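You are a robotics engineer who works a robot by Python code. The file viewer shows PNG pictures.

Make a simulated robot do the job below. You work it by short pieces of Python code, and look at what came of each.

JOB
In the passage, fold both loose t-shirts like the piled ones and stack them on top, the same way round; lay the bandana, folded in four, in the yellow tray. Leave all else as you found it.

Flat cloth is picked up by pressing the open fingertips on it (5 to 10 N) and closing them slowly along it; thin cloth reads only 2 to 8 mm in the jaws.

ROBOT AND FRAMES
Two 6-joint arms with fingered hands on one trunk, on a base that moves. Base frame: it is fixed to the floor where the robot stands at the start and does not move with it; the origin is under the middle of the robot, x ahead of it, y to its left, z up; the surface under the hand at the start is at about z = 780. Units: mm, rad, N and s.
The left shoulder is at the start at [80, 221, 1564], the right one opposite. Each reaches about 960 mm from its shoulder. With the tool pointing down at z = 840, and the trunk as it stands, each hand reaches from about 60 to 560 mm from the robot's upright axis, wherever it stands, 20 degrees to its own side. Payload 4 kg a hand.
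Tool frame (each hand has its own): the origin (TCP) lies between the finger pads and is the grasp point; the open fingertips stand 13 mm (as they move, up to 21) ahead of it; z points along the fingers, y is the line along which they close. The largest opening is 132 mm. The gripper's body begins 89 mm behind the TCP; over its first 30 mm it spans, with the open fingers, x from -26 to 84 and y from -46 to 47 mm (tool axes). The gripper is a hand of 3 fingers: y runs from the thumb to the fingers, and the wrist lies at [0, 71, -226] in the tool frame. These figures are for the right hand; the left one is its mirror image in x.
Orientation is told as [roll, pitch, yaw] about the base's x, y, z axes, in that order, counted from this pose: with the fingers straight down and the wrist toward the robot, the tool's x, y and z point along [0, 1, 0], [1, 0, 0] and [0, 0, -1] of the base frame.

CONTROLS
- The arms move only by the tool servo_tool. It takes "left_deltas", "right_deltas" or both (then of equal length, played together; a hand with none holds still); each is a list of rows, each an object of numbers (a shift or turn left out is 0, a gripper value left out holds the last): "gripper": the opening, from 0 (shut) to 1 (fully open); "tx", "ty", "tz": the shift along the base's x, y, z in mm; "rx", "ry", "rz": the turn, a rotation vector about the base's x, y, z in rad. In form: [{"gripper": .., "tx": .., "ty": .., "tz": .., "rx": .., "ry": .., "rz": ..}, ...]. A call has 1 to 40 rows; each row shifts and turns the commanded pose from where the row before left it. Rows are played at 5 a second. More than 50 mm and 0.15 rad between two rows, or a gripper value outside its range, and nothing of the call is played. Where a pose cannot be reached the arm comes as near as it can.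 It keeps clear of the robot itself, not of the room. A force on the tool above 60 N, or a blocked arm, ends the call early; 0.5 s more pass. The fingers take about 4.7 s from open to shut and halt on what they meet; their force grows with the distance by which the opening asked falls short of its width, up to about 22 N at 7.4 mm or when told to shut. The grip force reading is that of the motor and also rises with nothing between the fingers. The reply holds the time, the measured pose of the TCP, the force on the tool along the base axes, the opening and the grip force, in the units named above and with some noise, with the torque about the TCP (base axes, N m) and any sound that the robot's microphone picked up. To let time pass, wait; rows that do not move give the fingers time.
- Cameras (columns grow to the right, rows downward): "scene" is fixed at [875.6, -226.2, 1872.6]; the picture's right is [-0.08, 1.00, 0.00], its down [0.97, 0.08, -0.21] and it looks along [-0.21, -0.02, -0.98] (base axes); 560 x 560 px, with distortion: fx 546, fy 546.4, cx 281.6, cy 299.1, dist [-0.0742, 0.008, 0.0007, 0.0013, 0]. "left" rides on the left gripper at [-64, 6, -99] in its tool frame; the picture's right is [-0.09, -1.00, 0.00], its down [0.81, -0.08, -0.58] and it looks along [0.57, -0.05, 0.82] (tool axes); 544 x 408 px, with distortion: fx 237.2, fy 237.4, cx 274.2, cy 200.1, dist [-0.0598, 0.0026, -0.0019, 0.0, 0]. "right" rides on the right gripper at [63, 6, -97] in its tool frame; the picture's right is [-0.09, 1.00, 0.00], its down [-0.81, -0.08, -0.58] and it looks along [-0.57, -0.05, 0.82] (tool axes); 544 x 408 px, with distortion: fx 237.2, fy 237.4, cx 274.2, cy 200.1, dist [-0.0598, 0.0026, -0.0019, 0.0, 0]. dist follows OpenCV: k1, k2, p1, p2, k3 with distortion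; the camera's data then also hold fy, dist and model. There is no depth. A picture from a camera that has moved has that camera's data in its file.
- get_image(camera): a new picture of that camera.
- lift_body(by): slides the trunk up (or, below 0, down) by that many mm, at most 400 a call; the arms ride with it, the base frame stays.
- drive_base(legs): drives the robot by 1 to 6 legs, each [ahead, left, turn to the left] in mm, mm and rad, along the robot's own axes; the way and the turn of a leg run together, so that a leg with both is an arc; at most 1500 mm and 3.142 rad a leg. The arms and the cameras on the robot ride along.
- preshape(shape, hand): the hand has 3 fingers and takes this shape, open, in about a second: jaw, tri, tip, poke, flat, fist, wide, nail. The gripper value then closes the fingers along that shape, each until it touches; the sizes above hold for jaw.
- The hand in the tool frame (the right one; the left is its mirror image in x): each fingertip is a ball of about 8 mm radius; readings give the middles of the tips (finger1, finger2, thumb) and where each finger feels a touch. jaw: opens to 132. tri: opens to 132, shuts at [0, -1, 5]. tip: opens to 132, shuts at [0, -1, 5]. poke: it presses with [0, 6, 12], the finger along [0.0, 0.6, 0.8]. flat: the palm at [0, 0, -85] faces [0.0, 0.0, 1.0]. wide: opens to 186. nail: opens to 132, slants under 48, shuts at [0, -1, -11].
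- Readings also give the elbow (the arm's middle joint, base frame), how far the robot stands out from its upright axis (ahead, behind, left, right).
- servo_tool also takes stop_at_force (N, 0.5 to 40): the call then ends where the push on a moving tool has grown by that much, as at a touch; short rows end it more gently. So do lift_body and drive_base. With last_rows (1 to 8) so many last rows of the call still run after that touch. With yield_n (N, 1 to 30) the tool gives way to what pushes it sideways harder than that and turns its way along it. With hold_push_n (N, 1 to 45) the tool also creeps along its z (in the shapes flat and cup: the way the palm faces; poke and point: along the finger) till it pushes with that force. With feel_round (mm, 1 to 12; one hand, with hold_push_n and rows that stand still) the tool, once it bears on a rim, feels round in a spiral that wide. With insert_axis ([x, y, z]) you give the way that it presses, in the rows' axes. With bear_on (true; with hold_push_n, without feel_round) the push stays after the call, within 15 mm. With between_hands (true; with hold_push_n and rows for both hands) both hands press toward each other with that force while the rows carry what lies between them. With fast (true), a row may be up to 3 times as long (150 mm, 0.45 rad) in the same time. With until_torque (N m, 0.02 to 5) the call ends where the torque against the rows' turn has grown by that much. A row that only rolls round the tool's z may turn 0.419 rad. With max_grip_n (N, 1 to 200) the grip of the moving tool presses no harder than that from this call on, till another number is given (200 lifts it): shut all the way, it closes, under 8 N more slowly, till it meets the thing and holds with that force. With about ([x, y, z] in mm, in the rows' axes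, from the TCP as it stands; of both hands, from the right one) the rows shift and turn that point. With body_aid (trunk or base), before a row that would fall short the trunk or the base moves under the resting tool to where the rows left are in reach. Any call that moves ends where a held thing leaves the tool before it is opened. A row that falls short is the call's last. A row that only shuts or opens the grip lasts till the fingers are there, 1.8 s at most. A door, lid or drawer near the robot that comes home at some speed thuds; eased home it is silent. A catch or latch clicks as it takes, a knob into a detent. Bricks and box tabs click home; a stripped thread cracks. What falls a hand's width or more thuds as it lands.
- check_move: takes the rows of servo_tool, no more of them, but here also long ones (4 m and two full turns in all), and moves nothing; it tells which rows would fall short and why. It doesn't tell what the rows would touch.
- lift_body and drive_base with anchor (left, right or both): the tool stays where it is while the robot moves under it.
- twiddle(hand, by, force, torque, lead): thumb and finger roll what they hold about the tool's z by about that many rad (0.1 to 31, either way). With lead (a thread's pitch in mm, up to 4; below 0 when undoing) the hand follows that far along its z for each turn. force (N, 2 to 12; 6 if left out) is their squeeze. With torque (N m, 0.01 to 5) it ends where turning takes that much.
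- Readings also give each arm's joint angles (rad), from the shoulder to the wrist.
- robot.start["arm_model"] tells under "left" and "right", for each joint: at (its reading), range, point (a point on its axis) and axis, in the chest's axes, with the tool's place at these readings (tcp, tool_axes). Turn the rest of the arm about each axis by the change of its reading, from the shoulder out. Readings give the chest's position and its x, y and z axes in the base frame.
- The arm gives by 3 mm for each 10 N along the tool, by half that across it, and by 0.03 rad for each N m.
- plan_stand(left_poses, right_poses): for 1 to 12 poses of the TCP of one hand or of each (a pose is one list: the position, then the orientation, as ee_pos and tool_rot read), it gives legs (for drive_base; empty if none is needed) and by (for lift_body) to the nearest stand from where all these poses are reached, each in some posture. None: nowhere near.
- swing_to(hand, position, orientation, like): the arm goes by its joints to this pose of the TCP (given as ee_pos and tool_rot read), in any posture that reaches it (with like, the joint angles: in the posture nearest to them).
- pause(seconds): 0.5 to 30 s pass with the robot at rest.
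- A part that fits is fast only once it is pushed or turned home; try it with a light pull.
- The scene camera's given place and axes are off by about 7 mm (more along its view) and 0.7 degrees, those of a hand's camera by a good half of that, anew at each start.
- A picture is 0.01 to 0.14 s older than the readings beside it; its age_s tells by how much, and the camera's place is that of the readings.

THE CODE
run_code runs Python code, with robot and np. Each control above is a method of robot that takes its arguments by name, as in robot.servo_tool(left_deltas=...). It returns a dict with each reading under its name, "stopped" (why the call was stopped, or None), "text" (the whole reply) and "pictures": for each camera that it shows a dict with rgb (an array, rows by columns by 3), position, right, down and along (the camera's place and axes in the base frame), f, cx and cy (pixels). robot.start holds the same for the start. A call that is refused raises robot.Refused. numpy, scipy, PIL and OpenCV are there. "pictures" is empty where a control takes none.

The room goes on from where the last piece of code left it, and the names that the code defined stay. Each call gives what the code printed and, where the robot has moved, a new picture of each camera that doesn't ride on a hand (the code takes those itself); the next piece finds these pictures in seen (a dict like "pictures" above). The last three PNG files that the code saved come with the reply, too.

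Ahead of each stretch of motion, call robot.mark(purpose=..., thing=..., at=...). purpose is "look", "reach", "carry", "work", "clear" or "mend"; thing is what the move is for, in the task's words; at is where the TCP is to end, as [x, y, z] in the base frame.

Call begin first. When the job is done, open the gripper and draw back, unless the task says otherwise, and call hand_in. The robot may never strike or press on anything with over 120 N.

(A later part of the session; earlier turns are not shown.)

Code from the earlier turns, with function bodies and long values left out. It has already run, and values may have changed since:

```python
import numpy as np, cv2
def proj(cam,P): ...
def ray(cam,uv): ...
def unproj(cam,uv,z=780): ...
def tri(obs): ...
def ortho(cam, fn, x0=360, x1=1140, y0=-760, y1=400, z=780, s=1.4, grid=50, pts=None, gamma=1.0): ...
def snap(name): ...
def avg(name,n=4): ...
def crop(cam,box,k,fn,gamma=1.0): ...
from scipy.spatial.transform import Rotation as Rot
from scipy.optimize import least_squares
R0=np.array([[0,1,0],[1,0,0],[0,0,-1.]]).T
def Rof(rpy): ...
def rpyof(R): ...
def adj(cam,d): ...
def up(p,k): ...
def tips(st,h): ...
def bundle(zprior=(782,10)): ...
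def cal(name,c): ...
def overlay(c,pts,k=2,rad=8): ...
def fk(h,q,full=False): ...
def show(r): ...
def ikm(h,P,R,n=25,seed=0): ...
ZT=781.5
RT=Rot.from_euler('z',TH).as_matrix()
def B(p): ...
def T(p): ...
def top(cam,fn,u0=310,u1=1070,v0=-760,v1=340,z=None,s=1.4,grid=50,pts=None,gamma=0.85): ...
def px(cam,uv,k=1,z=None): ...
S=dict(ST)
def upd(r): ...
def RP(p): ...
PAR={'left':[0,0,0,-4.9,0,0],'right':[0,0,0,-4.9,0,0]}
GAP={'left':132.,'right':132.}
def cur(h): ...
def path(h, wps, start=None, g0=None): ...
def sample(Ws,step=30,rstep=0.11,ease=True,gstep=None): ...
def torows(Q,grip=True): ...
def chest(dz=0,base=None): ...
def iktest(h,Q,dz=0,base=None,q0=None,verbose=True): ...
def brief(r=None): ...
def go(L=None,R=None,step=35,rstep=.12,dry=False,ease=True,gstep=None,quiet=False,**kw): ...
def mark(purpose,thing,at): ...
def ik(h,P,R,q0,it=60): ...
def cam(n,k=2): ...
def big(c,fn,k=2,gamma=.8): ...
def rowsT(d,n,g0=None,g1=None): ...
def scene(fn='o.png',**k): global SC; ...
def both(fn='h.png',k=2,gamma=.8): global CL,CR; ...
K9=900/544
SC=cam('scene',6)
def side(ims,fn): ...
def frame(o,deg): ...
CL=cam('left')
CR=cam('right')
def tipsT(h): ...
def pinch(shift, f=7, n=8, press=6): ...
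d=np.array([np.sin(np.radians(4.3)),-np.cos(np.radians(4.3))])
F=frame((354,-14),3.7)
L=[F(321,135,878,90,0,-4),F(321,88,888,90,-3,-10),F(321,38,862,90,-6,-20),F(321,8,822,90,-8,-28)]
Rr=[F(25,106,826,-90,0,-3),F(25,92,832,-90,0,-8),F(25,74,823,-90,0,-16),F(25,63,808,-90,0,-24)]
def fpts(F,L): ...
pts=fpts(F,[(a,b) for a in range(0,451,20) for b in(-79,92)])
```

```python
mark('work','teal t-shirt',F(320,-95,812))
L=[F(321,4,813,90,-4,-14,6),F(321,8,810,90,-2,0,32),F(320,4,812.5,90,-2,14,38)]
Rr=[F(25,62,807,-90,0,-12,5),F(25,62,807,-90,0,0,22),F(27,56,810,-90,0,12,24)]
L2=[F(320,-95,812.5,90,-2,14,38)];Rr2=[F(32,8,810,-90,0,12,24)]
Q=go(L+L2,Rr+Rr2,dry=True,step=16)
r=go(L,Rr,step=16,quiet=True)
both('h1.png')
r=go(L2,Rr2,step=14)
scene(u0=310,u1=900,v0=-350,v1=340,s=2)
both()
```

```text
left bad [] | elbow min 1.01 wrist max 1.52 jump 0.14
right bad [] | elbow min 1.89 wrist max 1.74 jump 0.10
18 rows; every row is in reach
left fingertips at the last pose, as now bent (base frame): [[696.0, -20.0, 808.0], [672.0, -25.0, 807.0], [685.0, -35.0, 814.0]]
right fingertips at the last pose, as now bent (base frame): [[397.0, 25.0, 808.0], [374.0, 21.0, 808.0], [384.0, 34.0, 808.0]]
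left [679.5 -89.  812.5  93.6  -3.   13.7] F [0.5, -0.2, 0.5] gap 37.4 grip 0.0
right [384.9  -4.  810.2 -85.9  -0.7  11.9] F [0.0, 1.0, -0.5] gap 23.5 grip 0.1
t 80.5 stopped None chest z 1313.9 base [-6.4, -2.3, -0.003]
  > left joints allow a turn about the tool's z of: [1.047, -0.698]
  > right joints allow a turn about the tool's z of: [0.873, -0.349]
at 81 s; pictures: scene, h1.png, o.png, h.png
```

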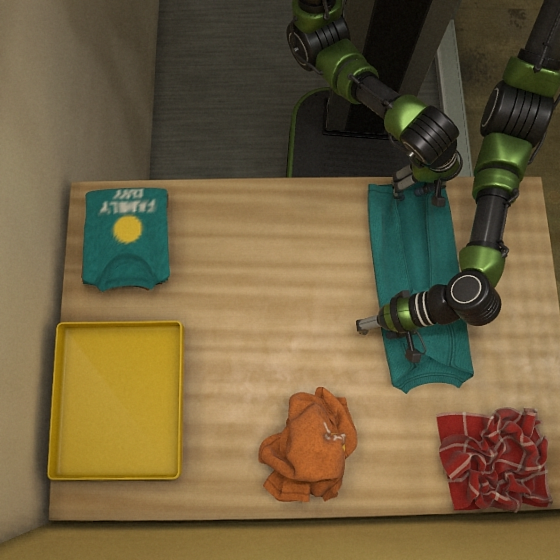

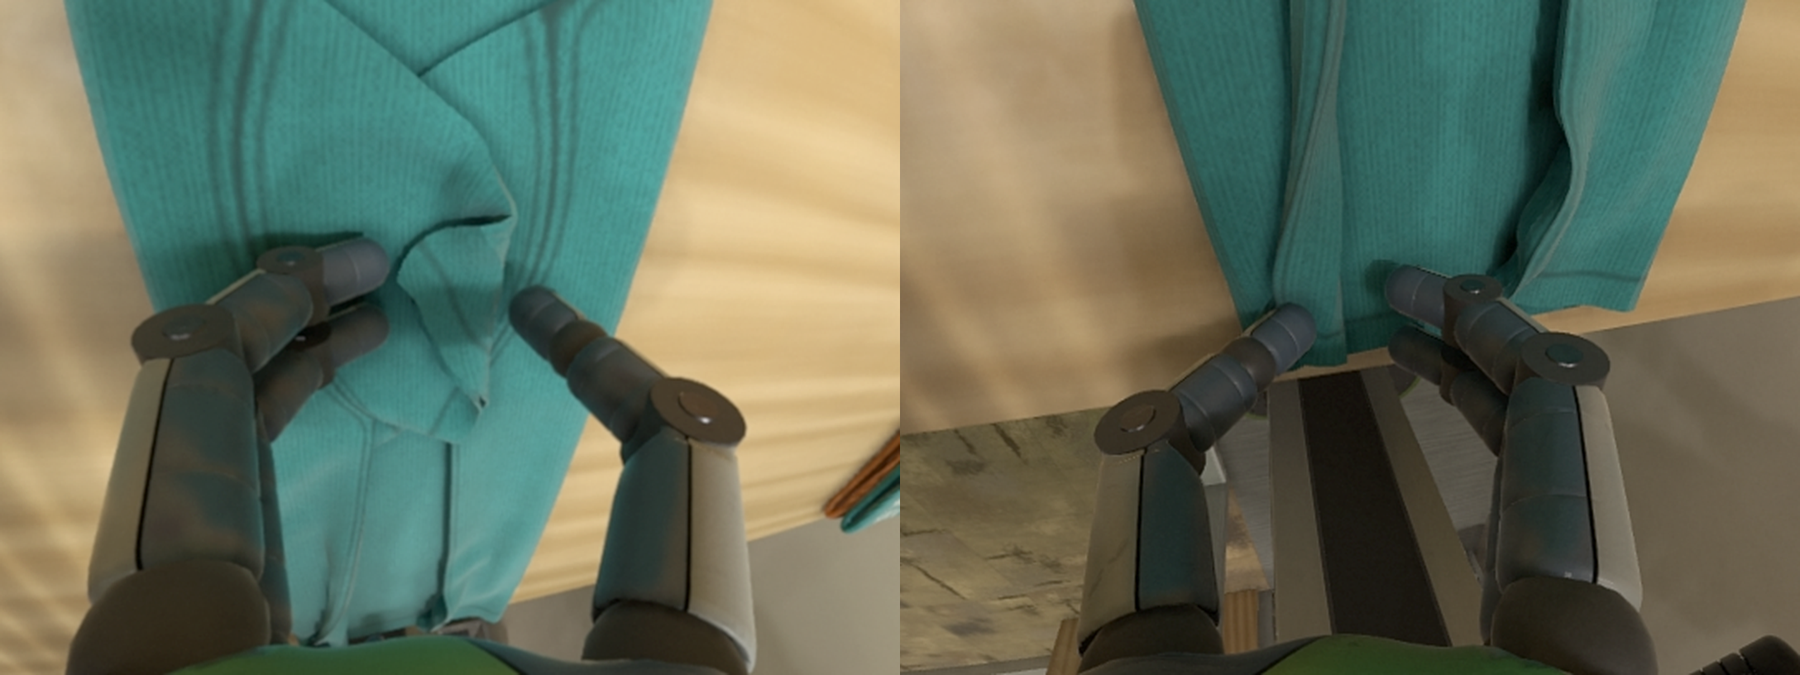

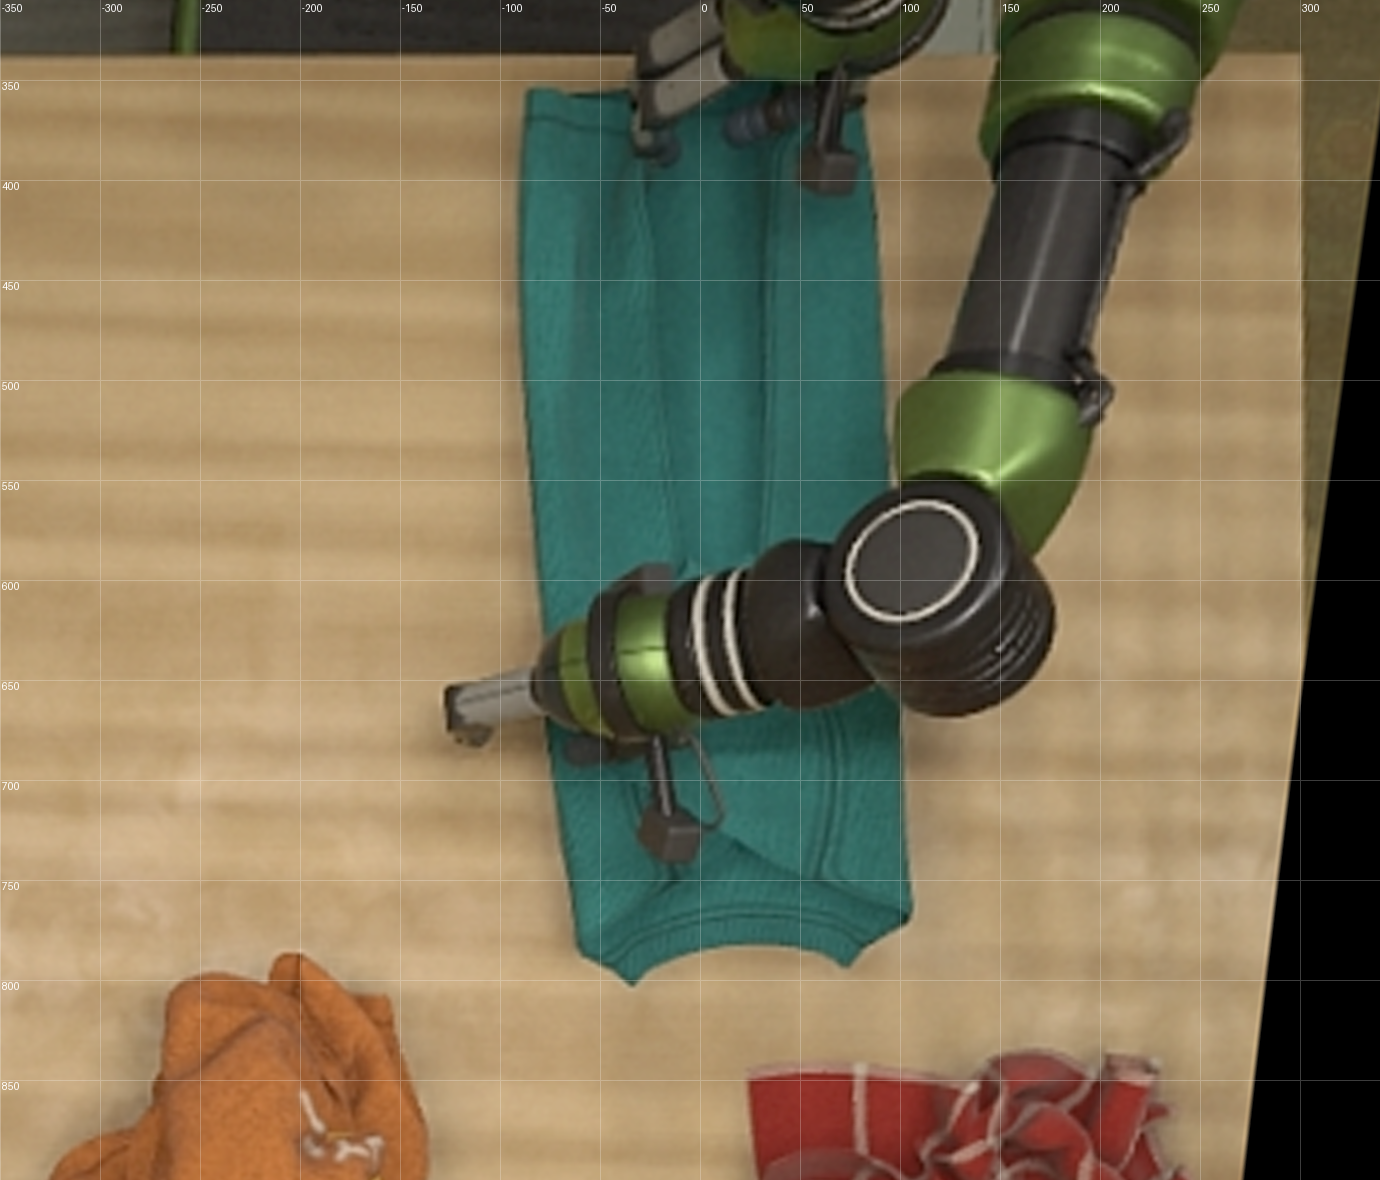

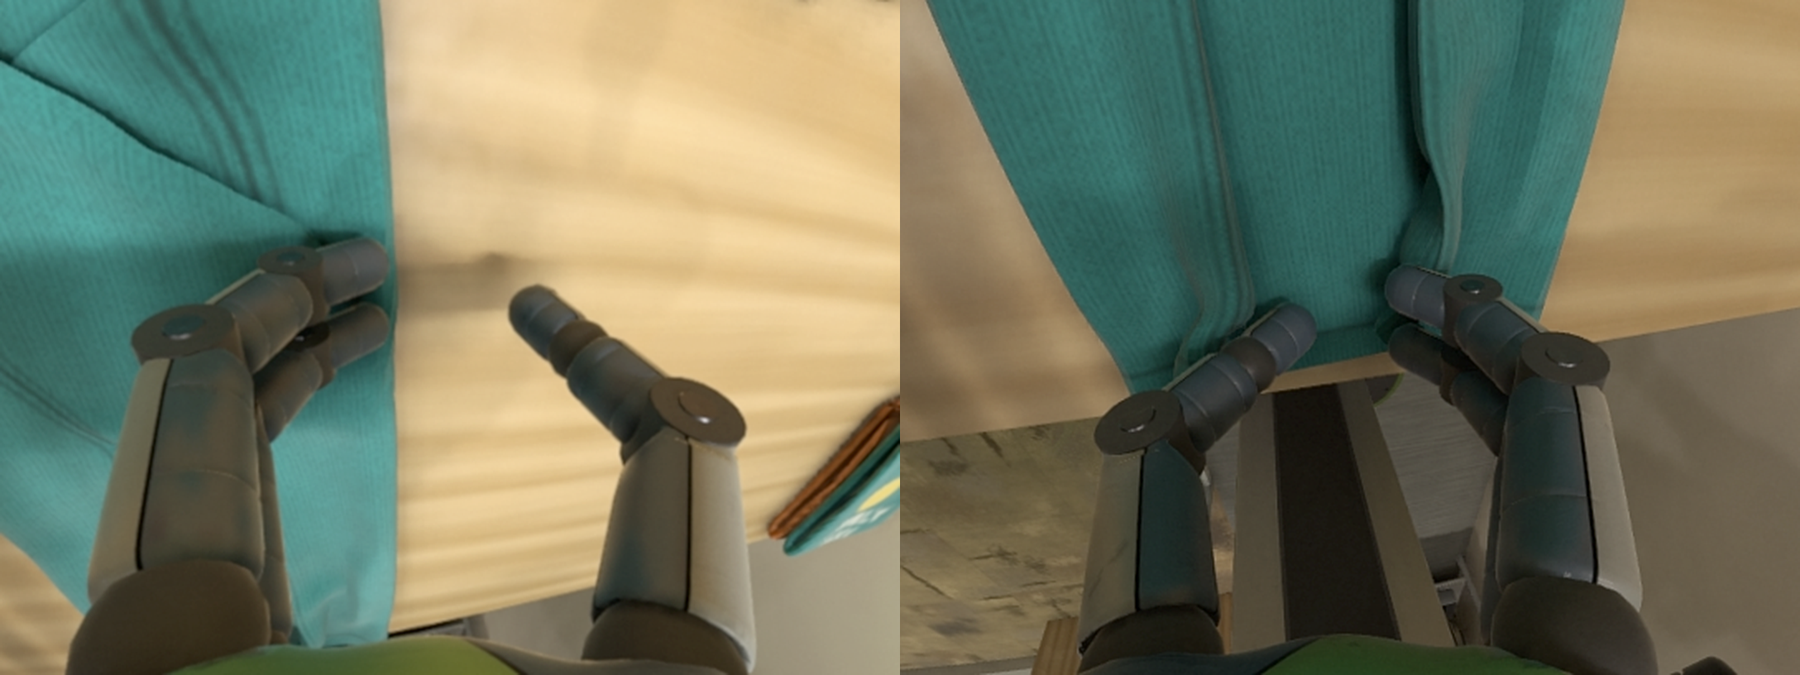

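```python
F=frame((354,-4),3.7)
mark('reach','teal t-shirt',[450,0,800])
L=[[676,-90,840,93,-4,12],[620,40,875,85,-12,8],[500,200,880,70,-20,5]]
Rr=[[388,-4,828,-86,0,10,40],[425,-2,835,-86,0,3,85],[450,0,822,-86,0,0,112]]
Q=go(L,Rr,dry=True,step=42,gstep=6.5)
r=go(L,Rr,step=42,gstep=6.5)
scene(u0=310,u1=900,v0=-350,v1=340,s=2)
both()
print(tipsT('right').round(1))
```

```text
left bad [(16, 7, np.float64(0.03)), (17, 15, np.float64(0.07))] | elbow min 1.01 wrist max 2.01 jump 0.10
right bad [] | elbow min 1.82 wrist max 1.78 jump 0.02
17 rows; left hand would fall short: row 16, 17 (row 16: joint 5 at its end (1 is at the shoulder); short by 13.0 mm and 0.017 rad; the last pose is in reach with the trunk moved by 50.0 mm; with body_aid the robot looks for a place from which the rows are in reach)
left fingertips at the last pose, as now bent (base frame): [[500.0, 265.0, 880.0], [479.0, 271.0, 872.0], [475.0, 215.0, 875.0]]
right fingertips at the last pose, as now bent (base frame): [[463.0, 21.0, 817.0], [440.0, 17.0, 817.0], [445.0, 60.0, 818.0]]
left [518.4 178.1 879.1  72.5 -19.3   5.4] F [0.8, -1.4, 0.8] gap 37.4 grip 0.0
right [449.2   0.5 823.  -85.9  -0.3   0.4] F [-0.2, 0.4, 0.0] gap 110.8 grip 0.0
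t 84.3 stopped None chest z 1313.8 base [-6.4, -2.3, -0.003]
  > left hand out of reach, approached as far as the arm can: row 16 (row 16: joint 5 at its end (1 is at the shoulder); short by 13.0 mm and 0.017 rad)
  > left joints allow a turn about the tool's z of: [0.0, -1.571]
  > right joints allow a turn about the tool's z of: [0.873, -0.524]
[[466.  -61.5 818.6]
 [441.7 -63.2 817.3]
 [444.1  64.5 818.2]]
at 84 s; pictures: scene, o.png, h.png
```

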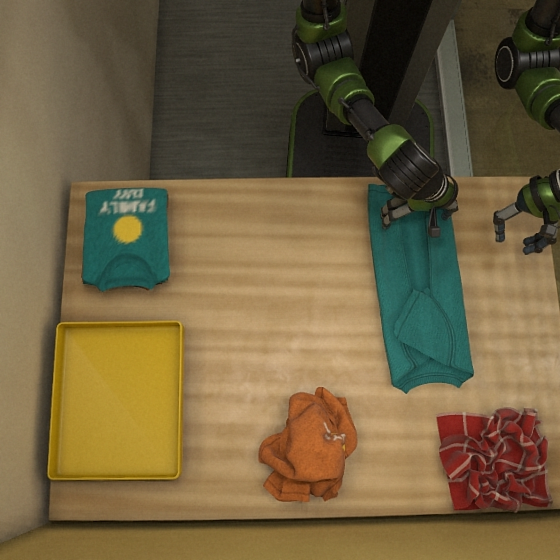

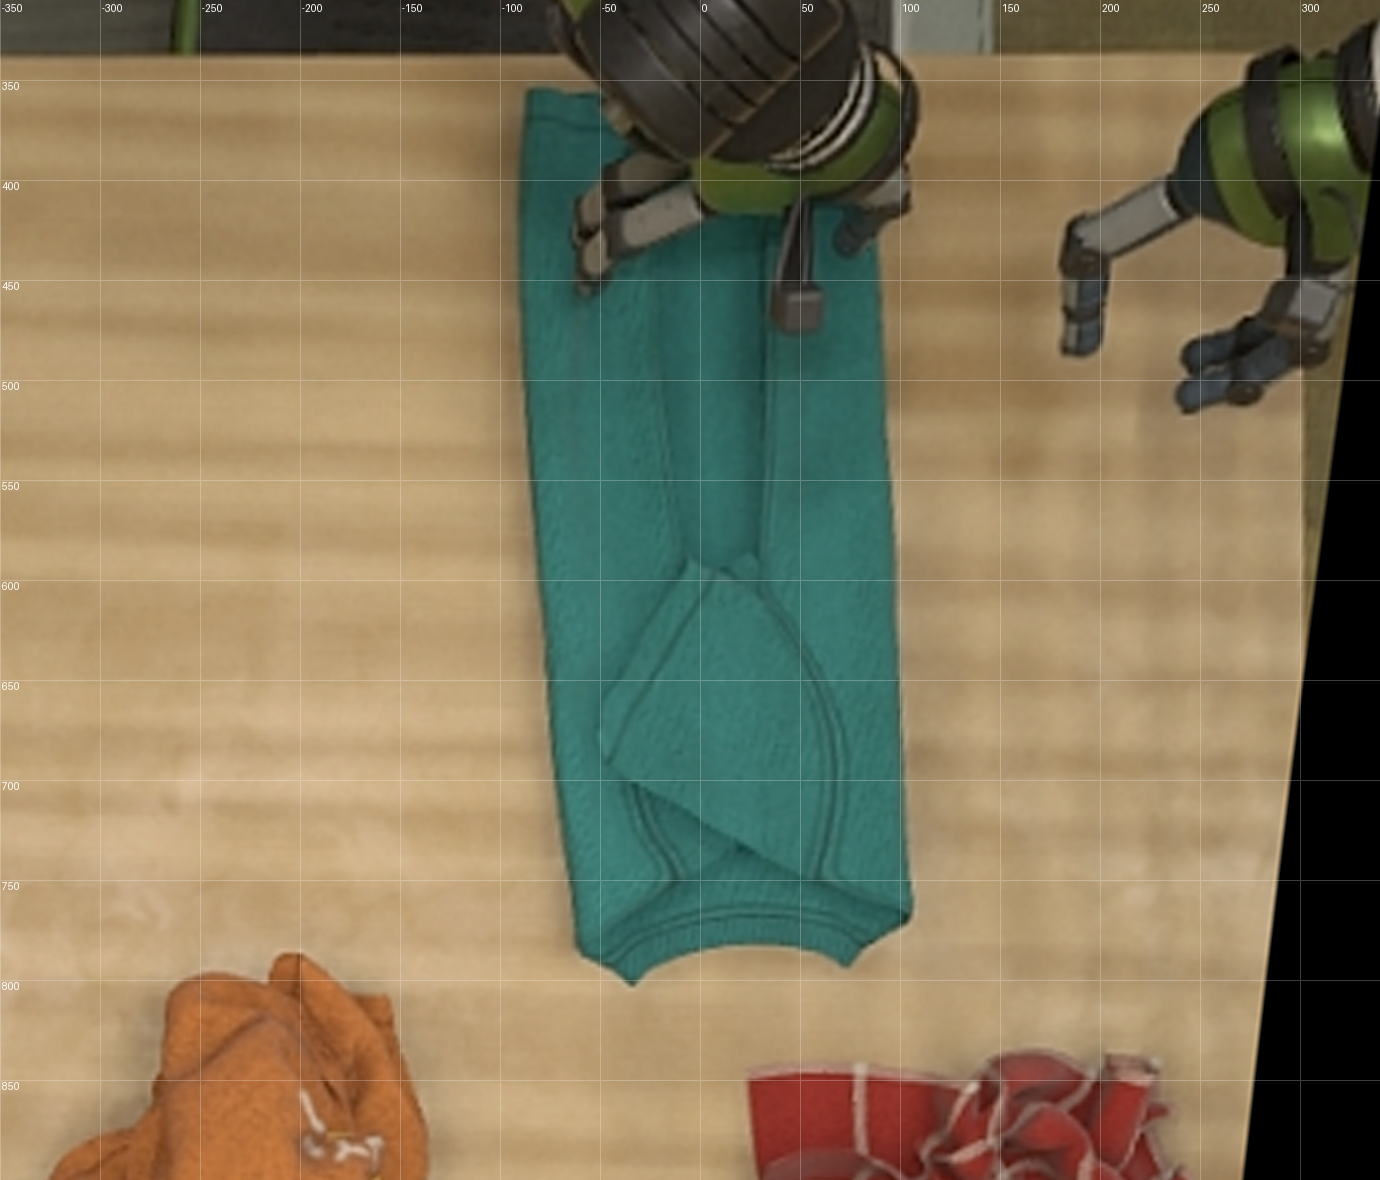

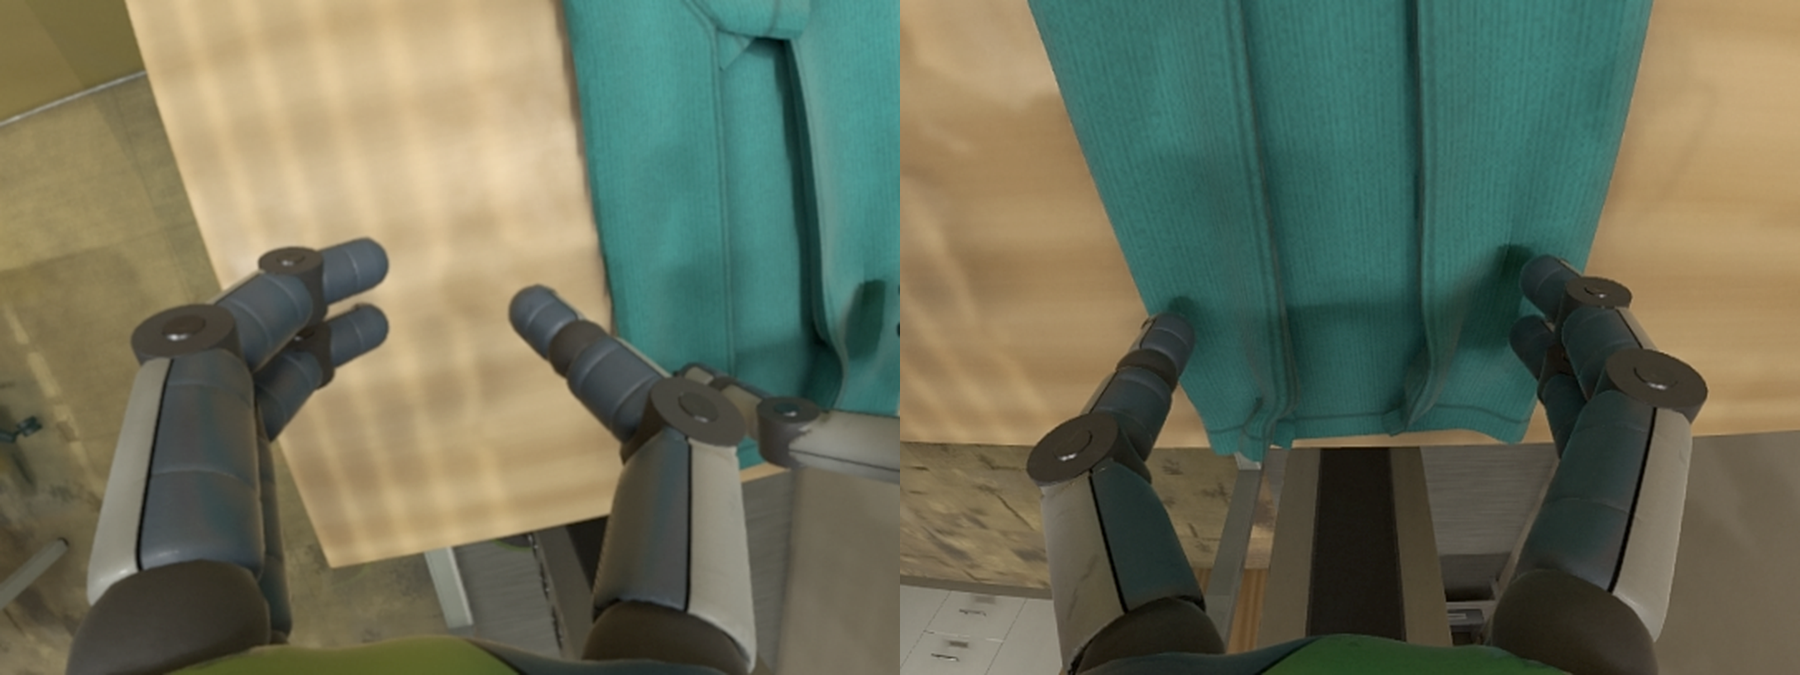

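```python
def go2(L=None,R=None,**kw):
    k={a:b for a,b in kw.items() if a in('step','rstep','ease','gstep')}
    Ws={h:path(h,w) for h,w in(('left',L),('right',R)) if w is not None}
    Qs=sample(Ws,k.get('step',35),k.get('rstep',.12),k.get('ease',True),k.get('gstep'))
    n=len(next(iter(Qs.values())))-1;kk=int(np.ceil(n/40));Qk={h:np.vstack([Q[:-1:kk],Q[-1:]]) for h,Q in Qs.items()}
    t=robot.check_move(**{h+'_deltas':torows(Q) for h,Q in Qk.items()})['text']
    if 'every row is in reach' not in t:
        print(t);raise RuntimeError('not in reach')
    return go(L,R,**kw)
r=go2(None,[[450,1,803,-86,0,0]],step=15,quiet=True)
r=upd(robot.servo_tool(right_deltas=[{}]*5,hold_push_n=3));brief()
mark('work','teal t-shirt',[405,0,798])
r=go2(None,[[405,-3,None,-89.5,0,0]],step=10,hold_push_n=3)
r=upd(robot.lift_body(by=190));brief()
scene(u0=250,u1=840,v0=-350,v1=340,s=2)
both()
```

```text
left [518.4 178.1 879.3  72.5 -19.3   5.4] F [0.8, -1.4, 0.8] gap 37.4 grip 0.1
right [448.9   1.3 798.1 -86.4   0.2  -0.1] F [0.1, 0.0, 1.0] gap 110.8 grip 0.0
t 86.8 stopped None chest z 1313.9 base [-6.4, -2.3, -0.003]
left [518.2 178.  879.4  72.5 -19.3   5.4] F [1.1, -1.4, 1.1] gap 37.4 grip 0.0
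right [405.2  -3.1 796.9 -89.   -0.3   0.3] F [1.9, 0.7, 3.3] gap 110.8 grip 0.1
t 88.6 stopped None chest z 1313.9 base [-6.4, -2.3, -0.003]
  > right joints allow a turn about the tool's z of: [0.873, -0.698]
left [ 518.   178.1 1068.    72.5  -19.1    5.4] F [0.1, -0.9, 1.0] gap 37.4 grip 0.1
right [404.7  -2.8 984.9 -89.1  -0.2   0.2] F [-0.1, 0.4, -0.9] gap 110.2 grip 0.0
t 91.4 stopped None chest z 1503.8 base [-6.4, -2.3, -0.003]
at 91 s; pictures: scene, o.png, h.png
```

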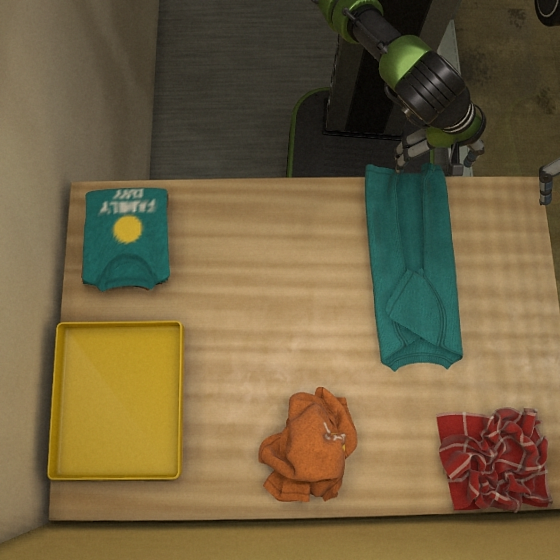

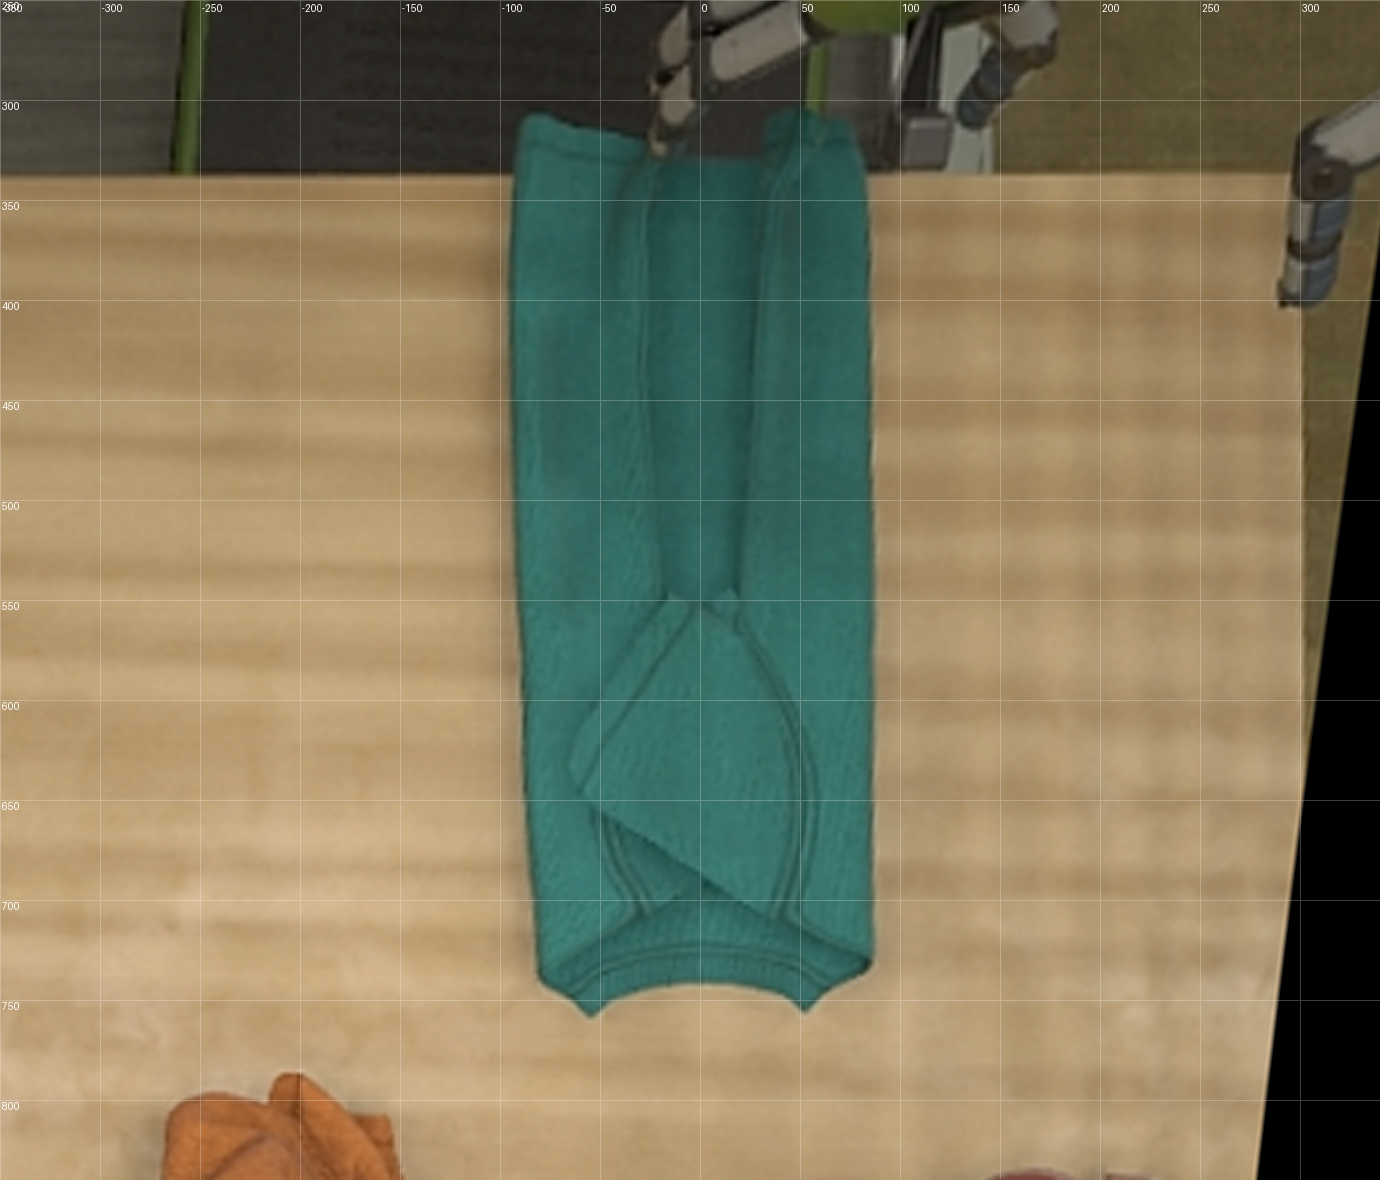

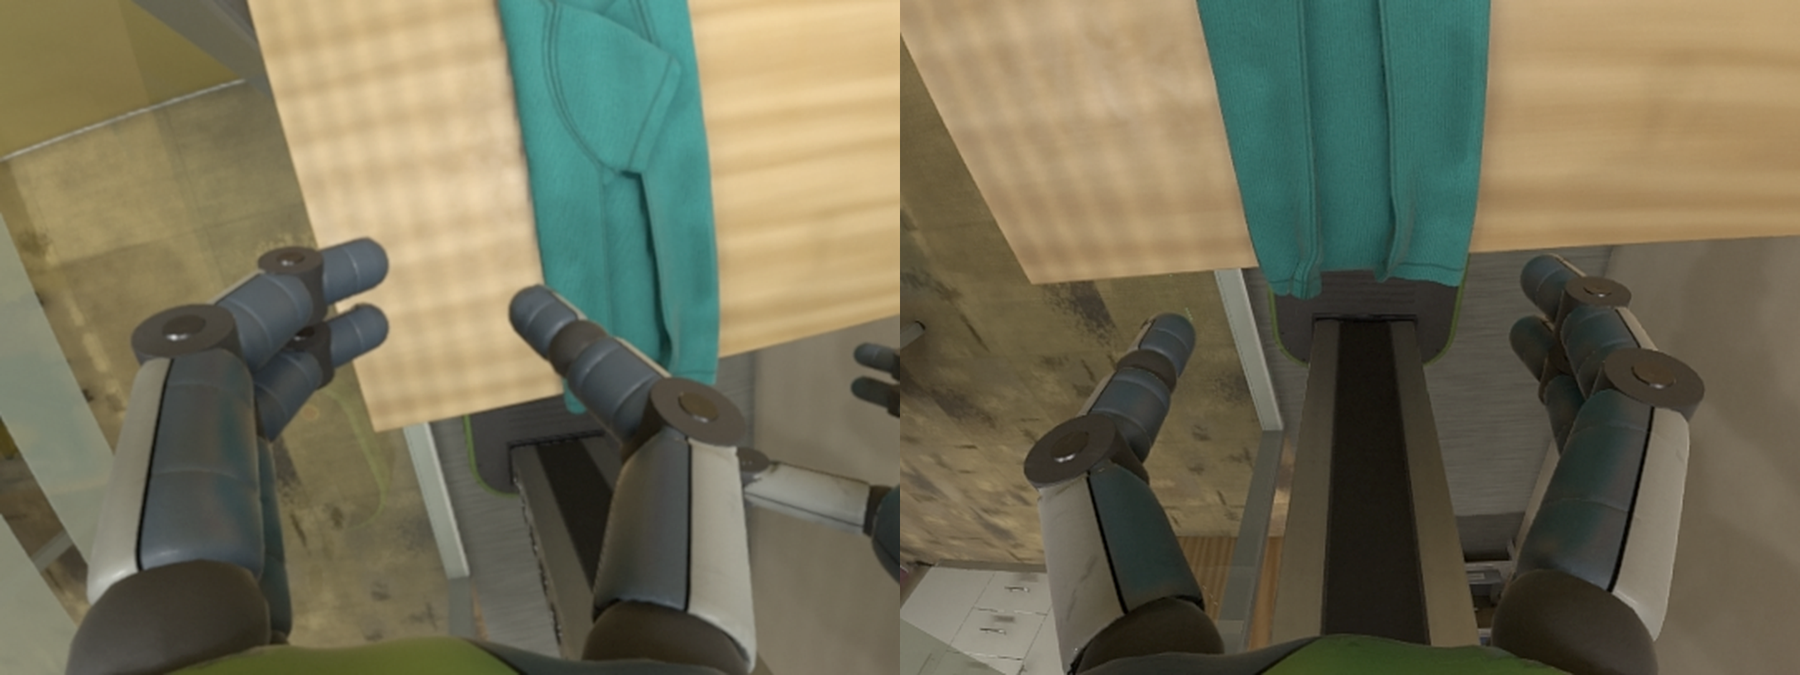

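```python
def CP(u,v,z,lu,spl,g=None,yaw=0):
    R=RT@Rot.from_euler('y',np.radians(lu)).as_matrix()@Rot.from_euler('x',np.radians(-spl)).as_matrix()@Rot.from_euler('z',np.radians(yaw)).as_matrix()@R0
    a=least_squares(lambda a:Rot.from_matrix(RP([0,0,0,*a])@R.T).as_rotvec(),[yaw,lu,spl]).x
    return [u,v,z,*a,g]
print(CP(0,0,0,-70,15))
mark('reach','teal t-shirt',[323,-4,783])
L=[[380,160,980,45,-38,12,44],CP(275,100,860,-60,15,48),CP(272,62,788,-70,15,50)]
Rr=[[340,-70,935,-50,-30,-12,85],CP(275,-95,850,-60,-15,58),CP(272,-70,788,-70,-15,50)]
Q=go(L,Rr,dry=True,step=42)
```

```text
[0, 0, 0, np.float64(-10.53374550841093), np.float64(-67.99860529450063), np.float64(19.389501388180687), None]
left bad [] | elbow min 1.48 wrist max 2.01 jump 0.40
right bad [] | elbow min 1.48 wrist max 1.60 jump 0.32
21 rows; left hand would fall short: row 7, 8, 9, 10, 11, 12 (row 7: the arm would meet the robot's body; short by 8.0 mm and 0.035 rad; another posture of the arm reaches the last pose; with body_aid the robot looks for a place from which the rows are in reach)
left fingertips at the last pose, as now bent (base frame): [[278.0, 73.0, 814.0], [282.0, 96.0, 812.0], [260.0, 83.0, 761.0]]
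right fingertips at the last pose, as now bent (base frame): [[299.0, -32.0, 847.0], [307.0, -55.0, 845.0], [259.0, -47.0, 727.0]]
at 91 s; pictures: scene
```

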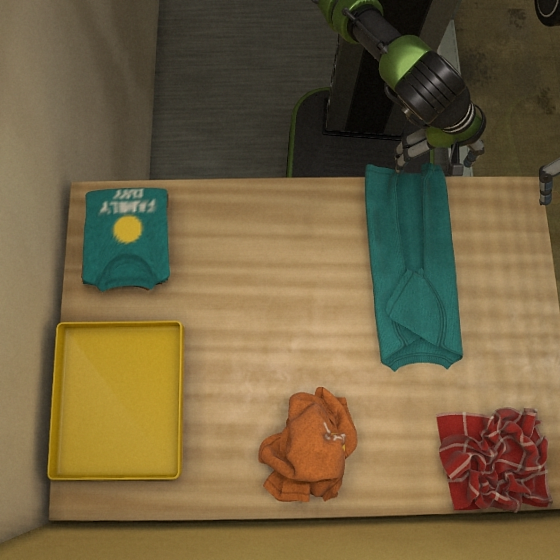

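```python
L=[[420,150,950,45,-25,10,44],CP(310,90,850,-45,15,48),CP(290,64,800,-60,15,50),CP(292,60,786,-62,15,50)]
Rr=[[360,-70,920,-50,-20,-10,85],CP(305,-85,845,-45,-15,60),CP(290,-70,800,-60,-15,52),CP(292,-68,786,-62,-15,50)]
Q=go(L,Rr,dry=True,step=42)
for h in Q: print(iktest(h,Q[h])[0][::3].round(2))
print(S['left_elbow'],S['right_elbow'])
```

```text
left bad [] | elbow min 1.57 wrist max 2.01 jump 0.40
right bad [] | elbow min 1.55 wrist max 1.66 jump 0.24
20 rows; every row is in reach
left fingertips at the last pose, as now bent (base frame): [[301.0, 73.0, 810.0], [305.0, 96.0, 807.0], [276.0, 83.0, 760.0]]
right fingertips at the last pose, as now bent (base frame): [[327.0, -28.0, 841.0], [335.0, -50.0, 838.0], [270.0, -44.0, 728.0]]
left bad [] | elbow min 1.57 wrist max 2.01 jump 0.40
[[ 0.23  0.07  0.    2.07  0.86 -2.01  1.43]
 [ 0.22 -0.05  0.    2.07  0.82 -1.99  1.21]
 [ 0.2  -0.21  0.    2.06  0.72 -1.94  0.88]
 [ 0.14 -0.34  0.    2.05  0.59 -1.85  0.56]
 [ 0.01 -0.47  0.    2.06  0.4  -1.7   0.26]
 [-0.25 -0.6   0.    2.03  0.23 -1.38  0.18]
 [-0.86 -0.64  0.    1.79 -0.1  -0.85  0.8 ]]
right bad [] | elbow min 1.55 wrist max 1.66 jump 0.24
[[-0.5   0.02  0.    1.91  0.63 -1.6   2.1 ]
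 [-0.42 -0.1   0.    1.95  0.72 -1.62  1.75]
 [-0.33 -0.23  0.    1.97  0.74 -1.66  1.27]
 [-0.33 -0.33  0.    1.97  0.64 -1.65  0.84]
 [-0.39 -0.4   0.    1.97  0.44 -1.61  0.48]
 [-0.52 -0.49  0.    1.95  0.23 -1.39  0.29]
 [-0.85 -0.57  0.    1.76 -0.02 -0.88  0.58]]
[138.0, 234.0, 1130.0] [117.0, -200.0, 1127.0]
at 91 s; pictures: scene
```

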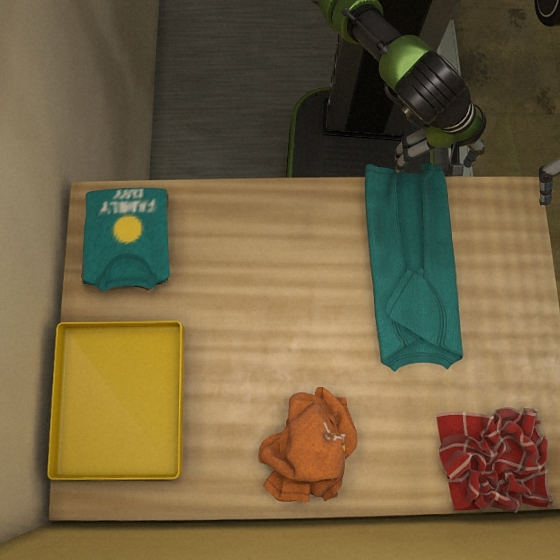

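```python
r=go2(L,Rr,step=42)
both(gamma=.65)
print(tipsT('left').round(1),tipsT('right').round(1),S['left_elbow'],S['right_elbow'])
```

```text
left [314.   91.7 856.3  -4.8 -43.4  15.3] F [1.7, -2.3, 1.6] gap 48.6 grip 0.0
right [305.9 -87.  848.7   5.1 -43.1 -16.2] F [-1.7, 1.1, 1.1] gap 41.5 grip 12.6
t 95.3 stopped stopped in row 18 (left hand): the arm was blocked (forearm on something outside); the commanded pose is now the measured one chest z 1503.4 base [-6.5, -2.5, -0.003]
  > left joints allow a turn about the tool's z of: [3.665, -2.094]
  > right joints allow a turn about the tool's z of: [2.094, -3.665]
  > the left forearm leant on something, up to 63 N
  > stops so far: 1
  > stopped in row 18 (left hand): the arm was blocked (forearm on something outside); the commanded pose is now the measured one
[[338.8  79.4 877.2]
 [342.9 102.3 873. ]
 [292.8  90.1 829.9]] [[325.6 -75.  866.1]
 [330.2 -98.9 862.4]
 [290.2 -86.2 831.2]] [-95.0, 300.0, 1177.0] [-50.0, -312.0, 1160.0]
at 96 s; pictures: scene, h.png
```

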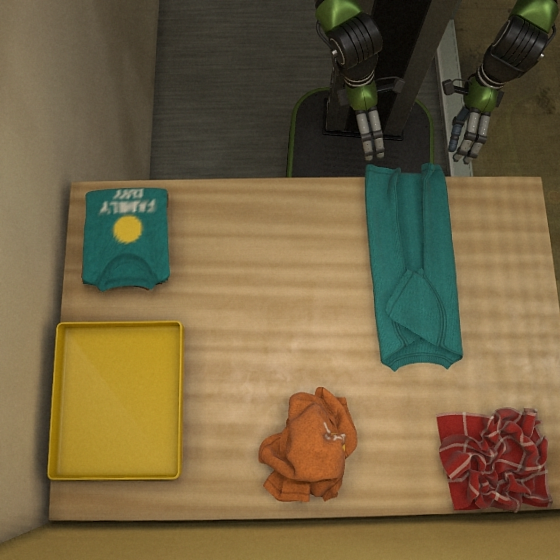

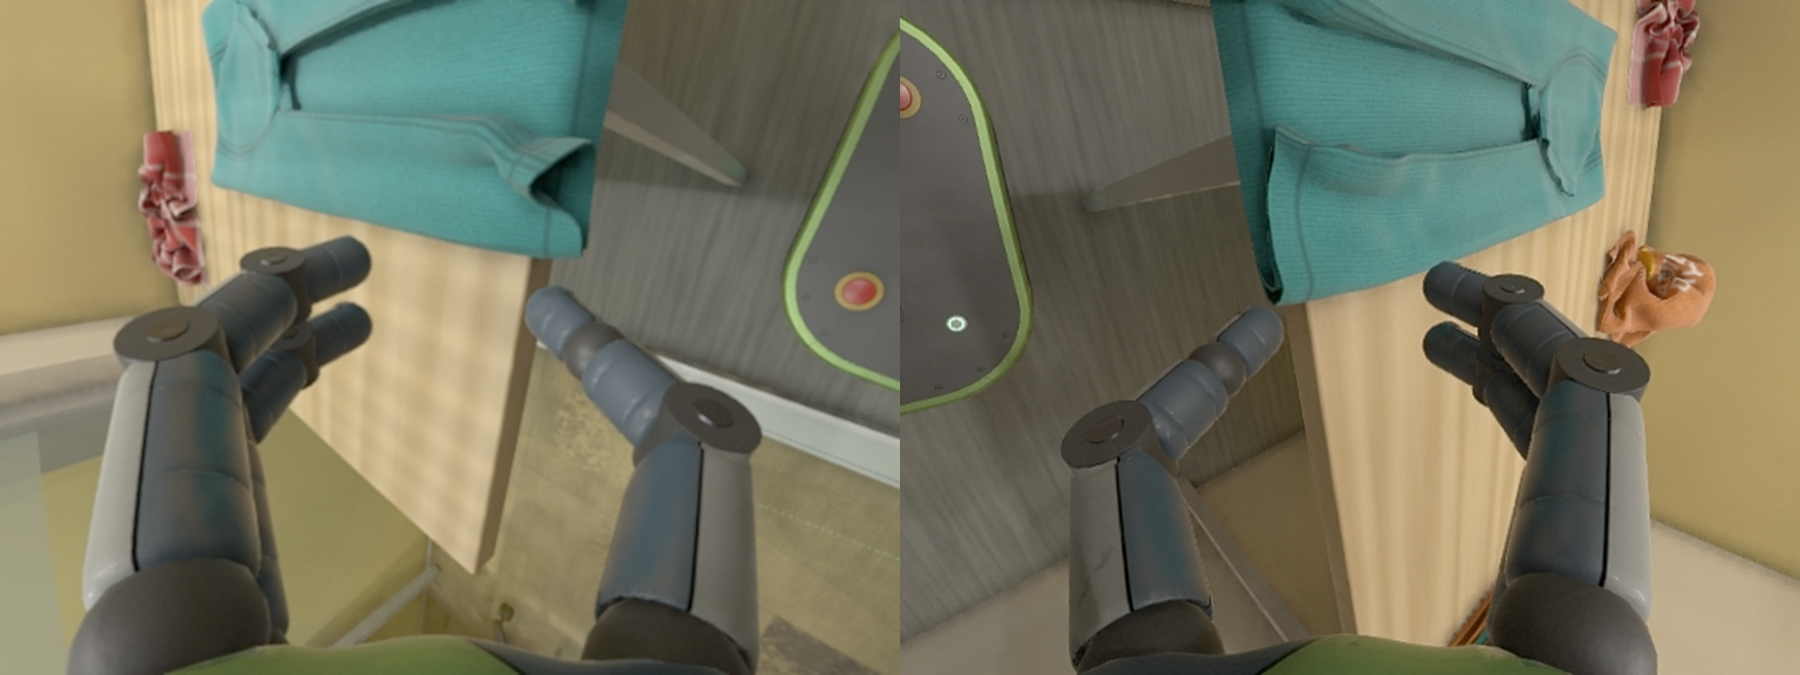

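```python
P,e=tri([(CL,up((742,180),K9)),(CR,up((192,200),K9))]);print('leg foot',T(P).round(),e)
for uv in[(735,187),(747,180),(738,165)]: print('leg foot L',px(CL,uv,K9,0).round())
for uv in[(186,192),(190,211)]: print('leg foot R',px(CR,uv,K9,0).round())
print('rail',[px(CL,uv,K9,0).round() for uv in[(660,360),(899,432),(899,490),(770,440)]])
print('rail scene',[px(SC,uv,1,0).round() for uv in[(450,175),(472,175),(437,55),(455,40)]])
print('wall scene',[px(SC,uv,1,0).round() for uv in[(150,176),(158,5)]])
print('R under',[px(CR,uv,K9,0).round() for uv in[(405,432),(295,490),(30,640),(380,645)]])
side([big(CL,None,2,.55).crop((400,0,1088,816)),big(CR,None,2,.55).crop((0,0,700,816))],'a.png')
q=np.array(S['left_joint angles']);C,A=chest();print('elbow',T(S['left_elbow']),T(C+A@fk('left',q,True)[2][3]))
for i in range(15,20):
    qq=iktest('left',Q['left'][:i+1],q0=[.23,.07,0,2.07,.86,-2,1.43],verbose=False)[0][-1];print(i,T(C+A@fk('left',qq,True)[2][3]).round())
```

```text
leg foot [362.  -7.  85.] [np.float64(5.8275933409750005), np.float64(5.827593340974937)]
leg foot L [376.   2.   0.]
leg foot L [360. -12.   0.]
leg foot L [382. -38.   0.]
leg foot R [375.  11.   0.]
leg foot R [372. -25.   0.]
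rail [array([413., 388.,   0.]), array([ -8., 364.,   0.]), array([-52., 468.,   0.]), array([161., 471.,   0.])]
rail scene [array([-36., 376.,   0.]), array([-36., 460.,   0.]), array([-562.,  374.,    0.]), array([-635.,  456.,    0.])]
wall scene [array([ -42., -748.,    0.]), array([-810., -754.,    0.])]
R under [array([ 773., -754.,    0.]), array([ 410., -747.,    0.]), array([-169., -771.,   -0.]), array([  512., -1546.,     0.])]
elbow [ -69.028  307.018 1177.   ] [ -73.064  304.062 1177.377]
15 [ -76.  265. 1170.]
16 [ -77.  290. 1176.]
17 [ -68.  321. 1180.]
18 [ -26.  365. 1180.]
19 [  18.  375. 1172.]
at 96 s; pictures: a.png
```

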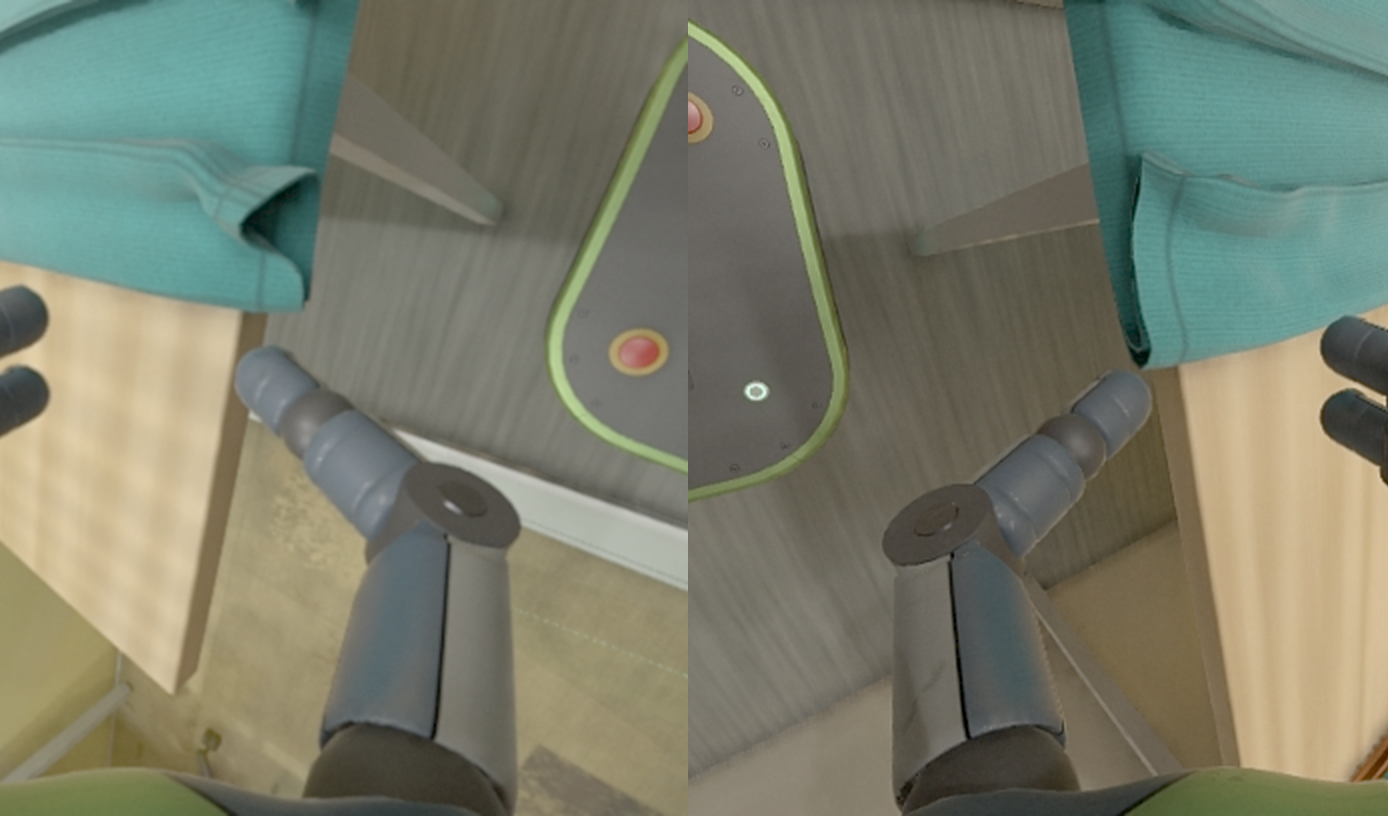

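```python
def room(h,Q,dz=0,base=None,q0=None,verbose=True):
    qs,bad=iktest(h,Q,dz,base,q0,verbose=False);C,A=chest(dz,base)
    E=[];W=[];K=[]
    for q,p in zip(qs,Q):
        pts=fk(h,q,True)[2];E.append(T(C+A@pts[3]));W.append(T(C+A@pts[5]))
        K.append(p[:3]+T(RP(p)@np.array([-80 if h=='left' else 80,6,-100])))
    E,W,K=np.array(E),np.array(W),np.array(K)
    ok=E[:,1].max()<290 and E[:,1].min()>-660 and W[:,1].max()<310 and W[:,1].min()>-685 and W[:,0].max()<970 and K[:,1].min()>-728 and K[:,0].max()<1020
    for X in(E,W):
        m=X[:,0]>260
        if m.any() and X[m,2].min()<ZT+90: ok=False
    if verbose or not ok: print(h,'OK' if ok else 'ROOM!','bad',bad,'elbow v %.0f..%.0f u %.0f..%.0f z>%.0f | wrist v %.0f..%.0f u %.0f..%.0f z>%.0f | cam v>%.0f'%(E[:,1].min(),E[:,1].max(),E[:,0].min(),E[:,0].max(),E[:,2].min(),W[:,1].min(),W[:,1].max(),W[:,0].min(),W[:,0].max(),W[:,2].min(),K[:,1].min()),'| j3>%.2f j5<%.2f j6<%.2f'%(qs[:,3].min(),np.abs(qs[:,5]).max(),np.abs(qs[:,6]).max()))
    return ok,qs
def plan(L=None,R=None,step=35,rstep=.12,ease=True,gstep=None,verbose=True,force=False):
    Ws={h:path(h,w) for h,w in(('left',L),('right',R)) if w is not None}
    Qs=sample(Ws,step,rstep,ease,gstep)
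    n=len(next(iter(Qs.values())))-1;kk=int(np.ceil(n/40));Qk={h:np.vstack([Q[:-1:kk],Q[-1:]]) for h,Q in Qs.items()}
    t=robot.check_move(**{h+'_deltas':torows(Q) for h,Q in Qk.items()})['text']
    ok='every row is in reach' in t
    if verbose or not ok: print(n,'rows',t.split('\n')[0])
    for h,Q in Qs.items(): ok=room(h,Q,verbose=verbose)[0] and ok
    return ok
def go2(L=None,R=None,**kw):
    k={a:b for a,b in kw.items() if a in('step','rstep','ease','gstep')}
    if not plan(L,R,verbose=False,**k): raise RuntimeError('path not clear')
    return go(L,R,**kw)
mark('mend','teal t-shirt',[310,-60,850])
r=upd(robot.drive_base(legs=[[5,-85,0.088]]));brief(r)
for h in('left','right'): PAR[h]=list(cur(h))
GAP['left']=48.6;GAP['right']=48
L=[CP(291,62,805,-60,18,50),CP(292,58,786,-62,18,50)]
Rr=[CP(291,-80,805,-60,-13,50),CP(292,-68,786,-62,-13,50)]
print(plan(L,Rr),T(S['left_elbow']),T(np.r_[S['robot x, y, heading'][:2],0]))
```

```text
left [307.1  36.5 855.4   0.2 -44.5  11.6] F [2.2, -1.5, 1.4] gap 48.6 grip 0.0
right [ 315.3 -141.9  849.    10.1  -41.3  -19.6] F [-2.1, 0.6, 1.3] gap 55.1 grip 0.1
t 97.7 stopped None chest z 1503.2 base [7.5, -88.1, 0.092]
  > the left forearm leant on something, up to 19 N
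  > stops so far: 1
6 rows every row is in reach
left OK bad [] elbow v 154..213 u -134..-97 z>1176 | wrist v 83..131 u 136..201 z>949 | cam v>-23 | j3>1.60 j5<1.20 j6<0.39
right OK bad [] elbow v -435..-395 u -49..55 z>1137 | wrist v -208..-119 u 131..220 z>952 | cam v>-96 | j3>1.47 j5<1.23 j6<1.35
True [ -94.08   213.817 1177.   ] [ -0.053 -88.419   0.   ]
at 98 s; pictures: scene
```

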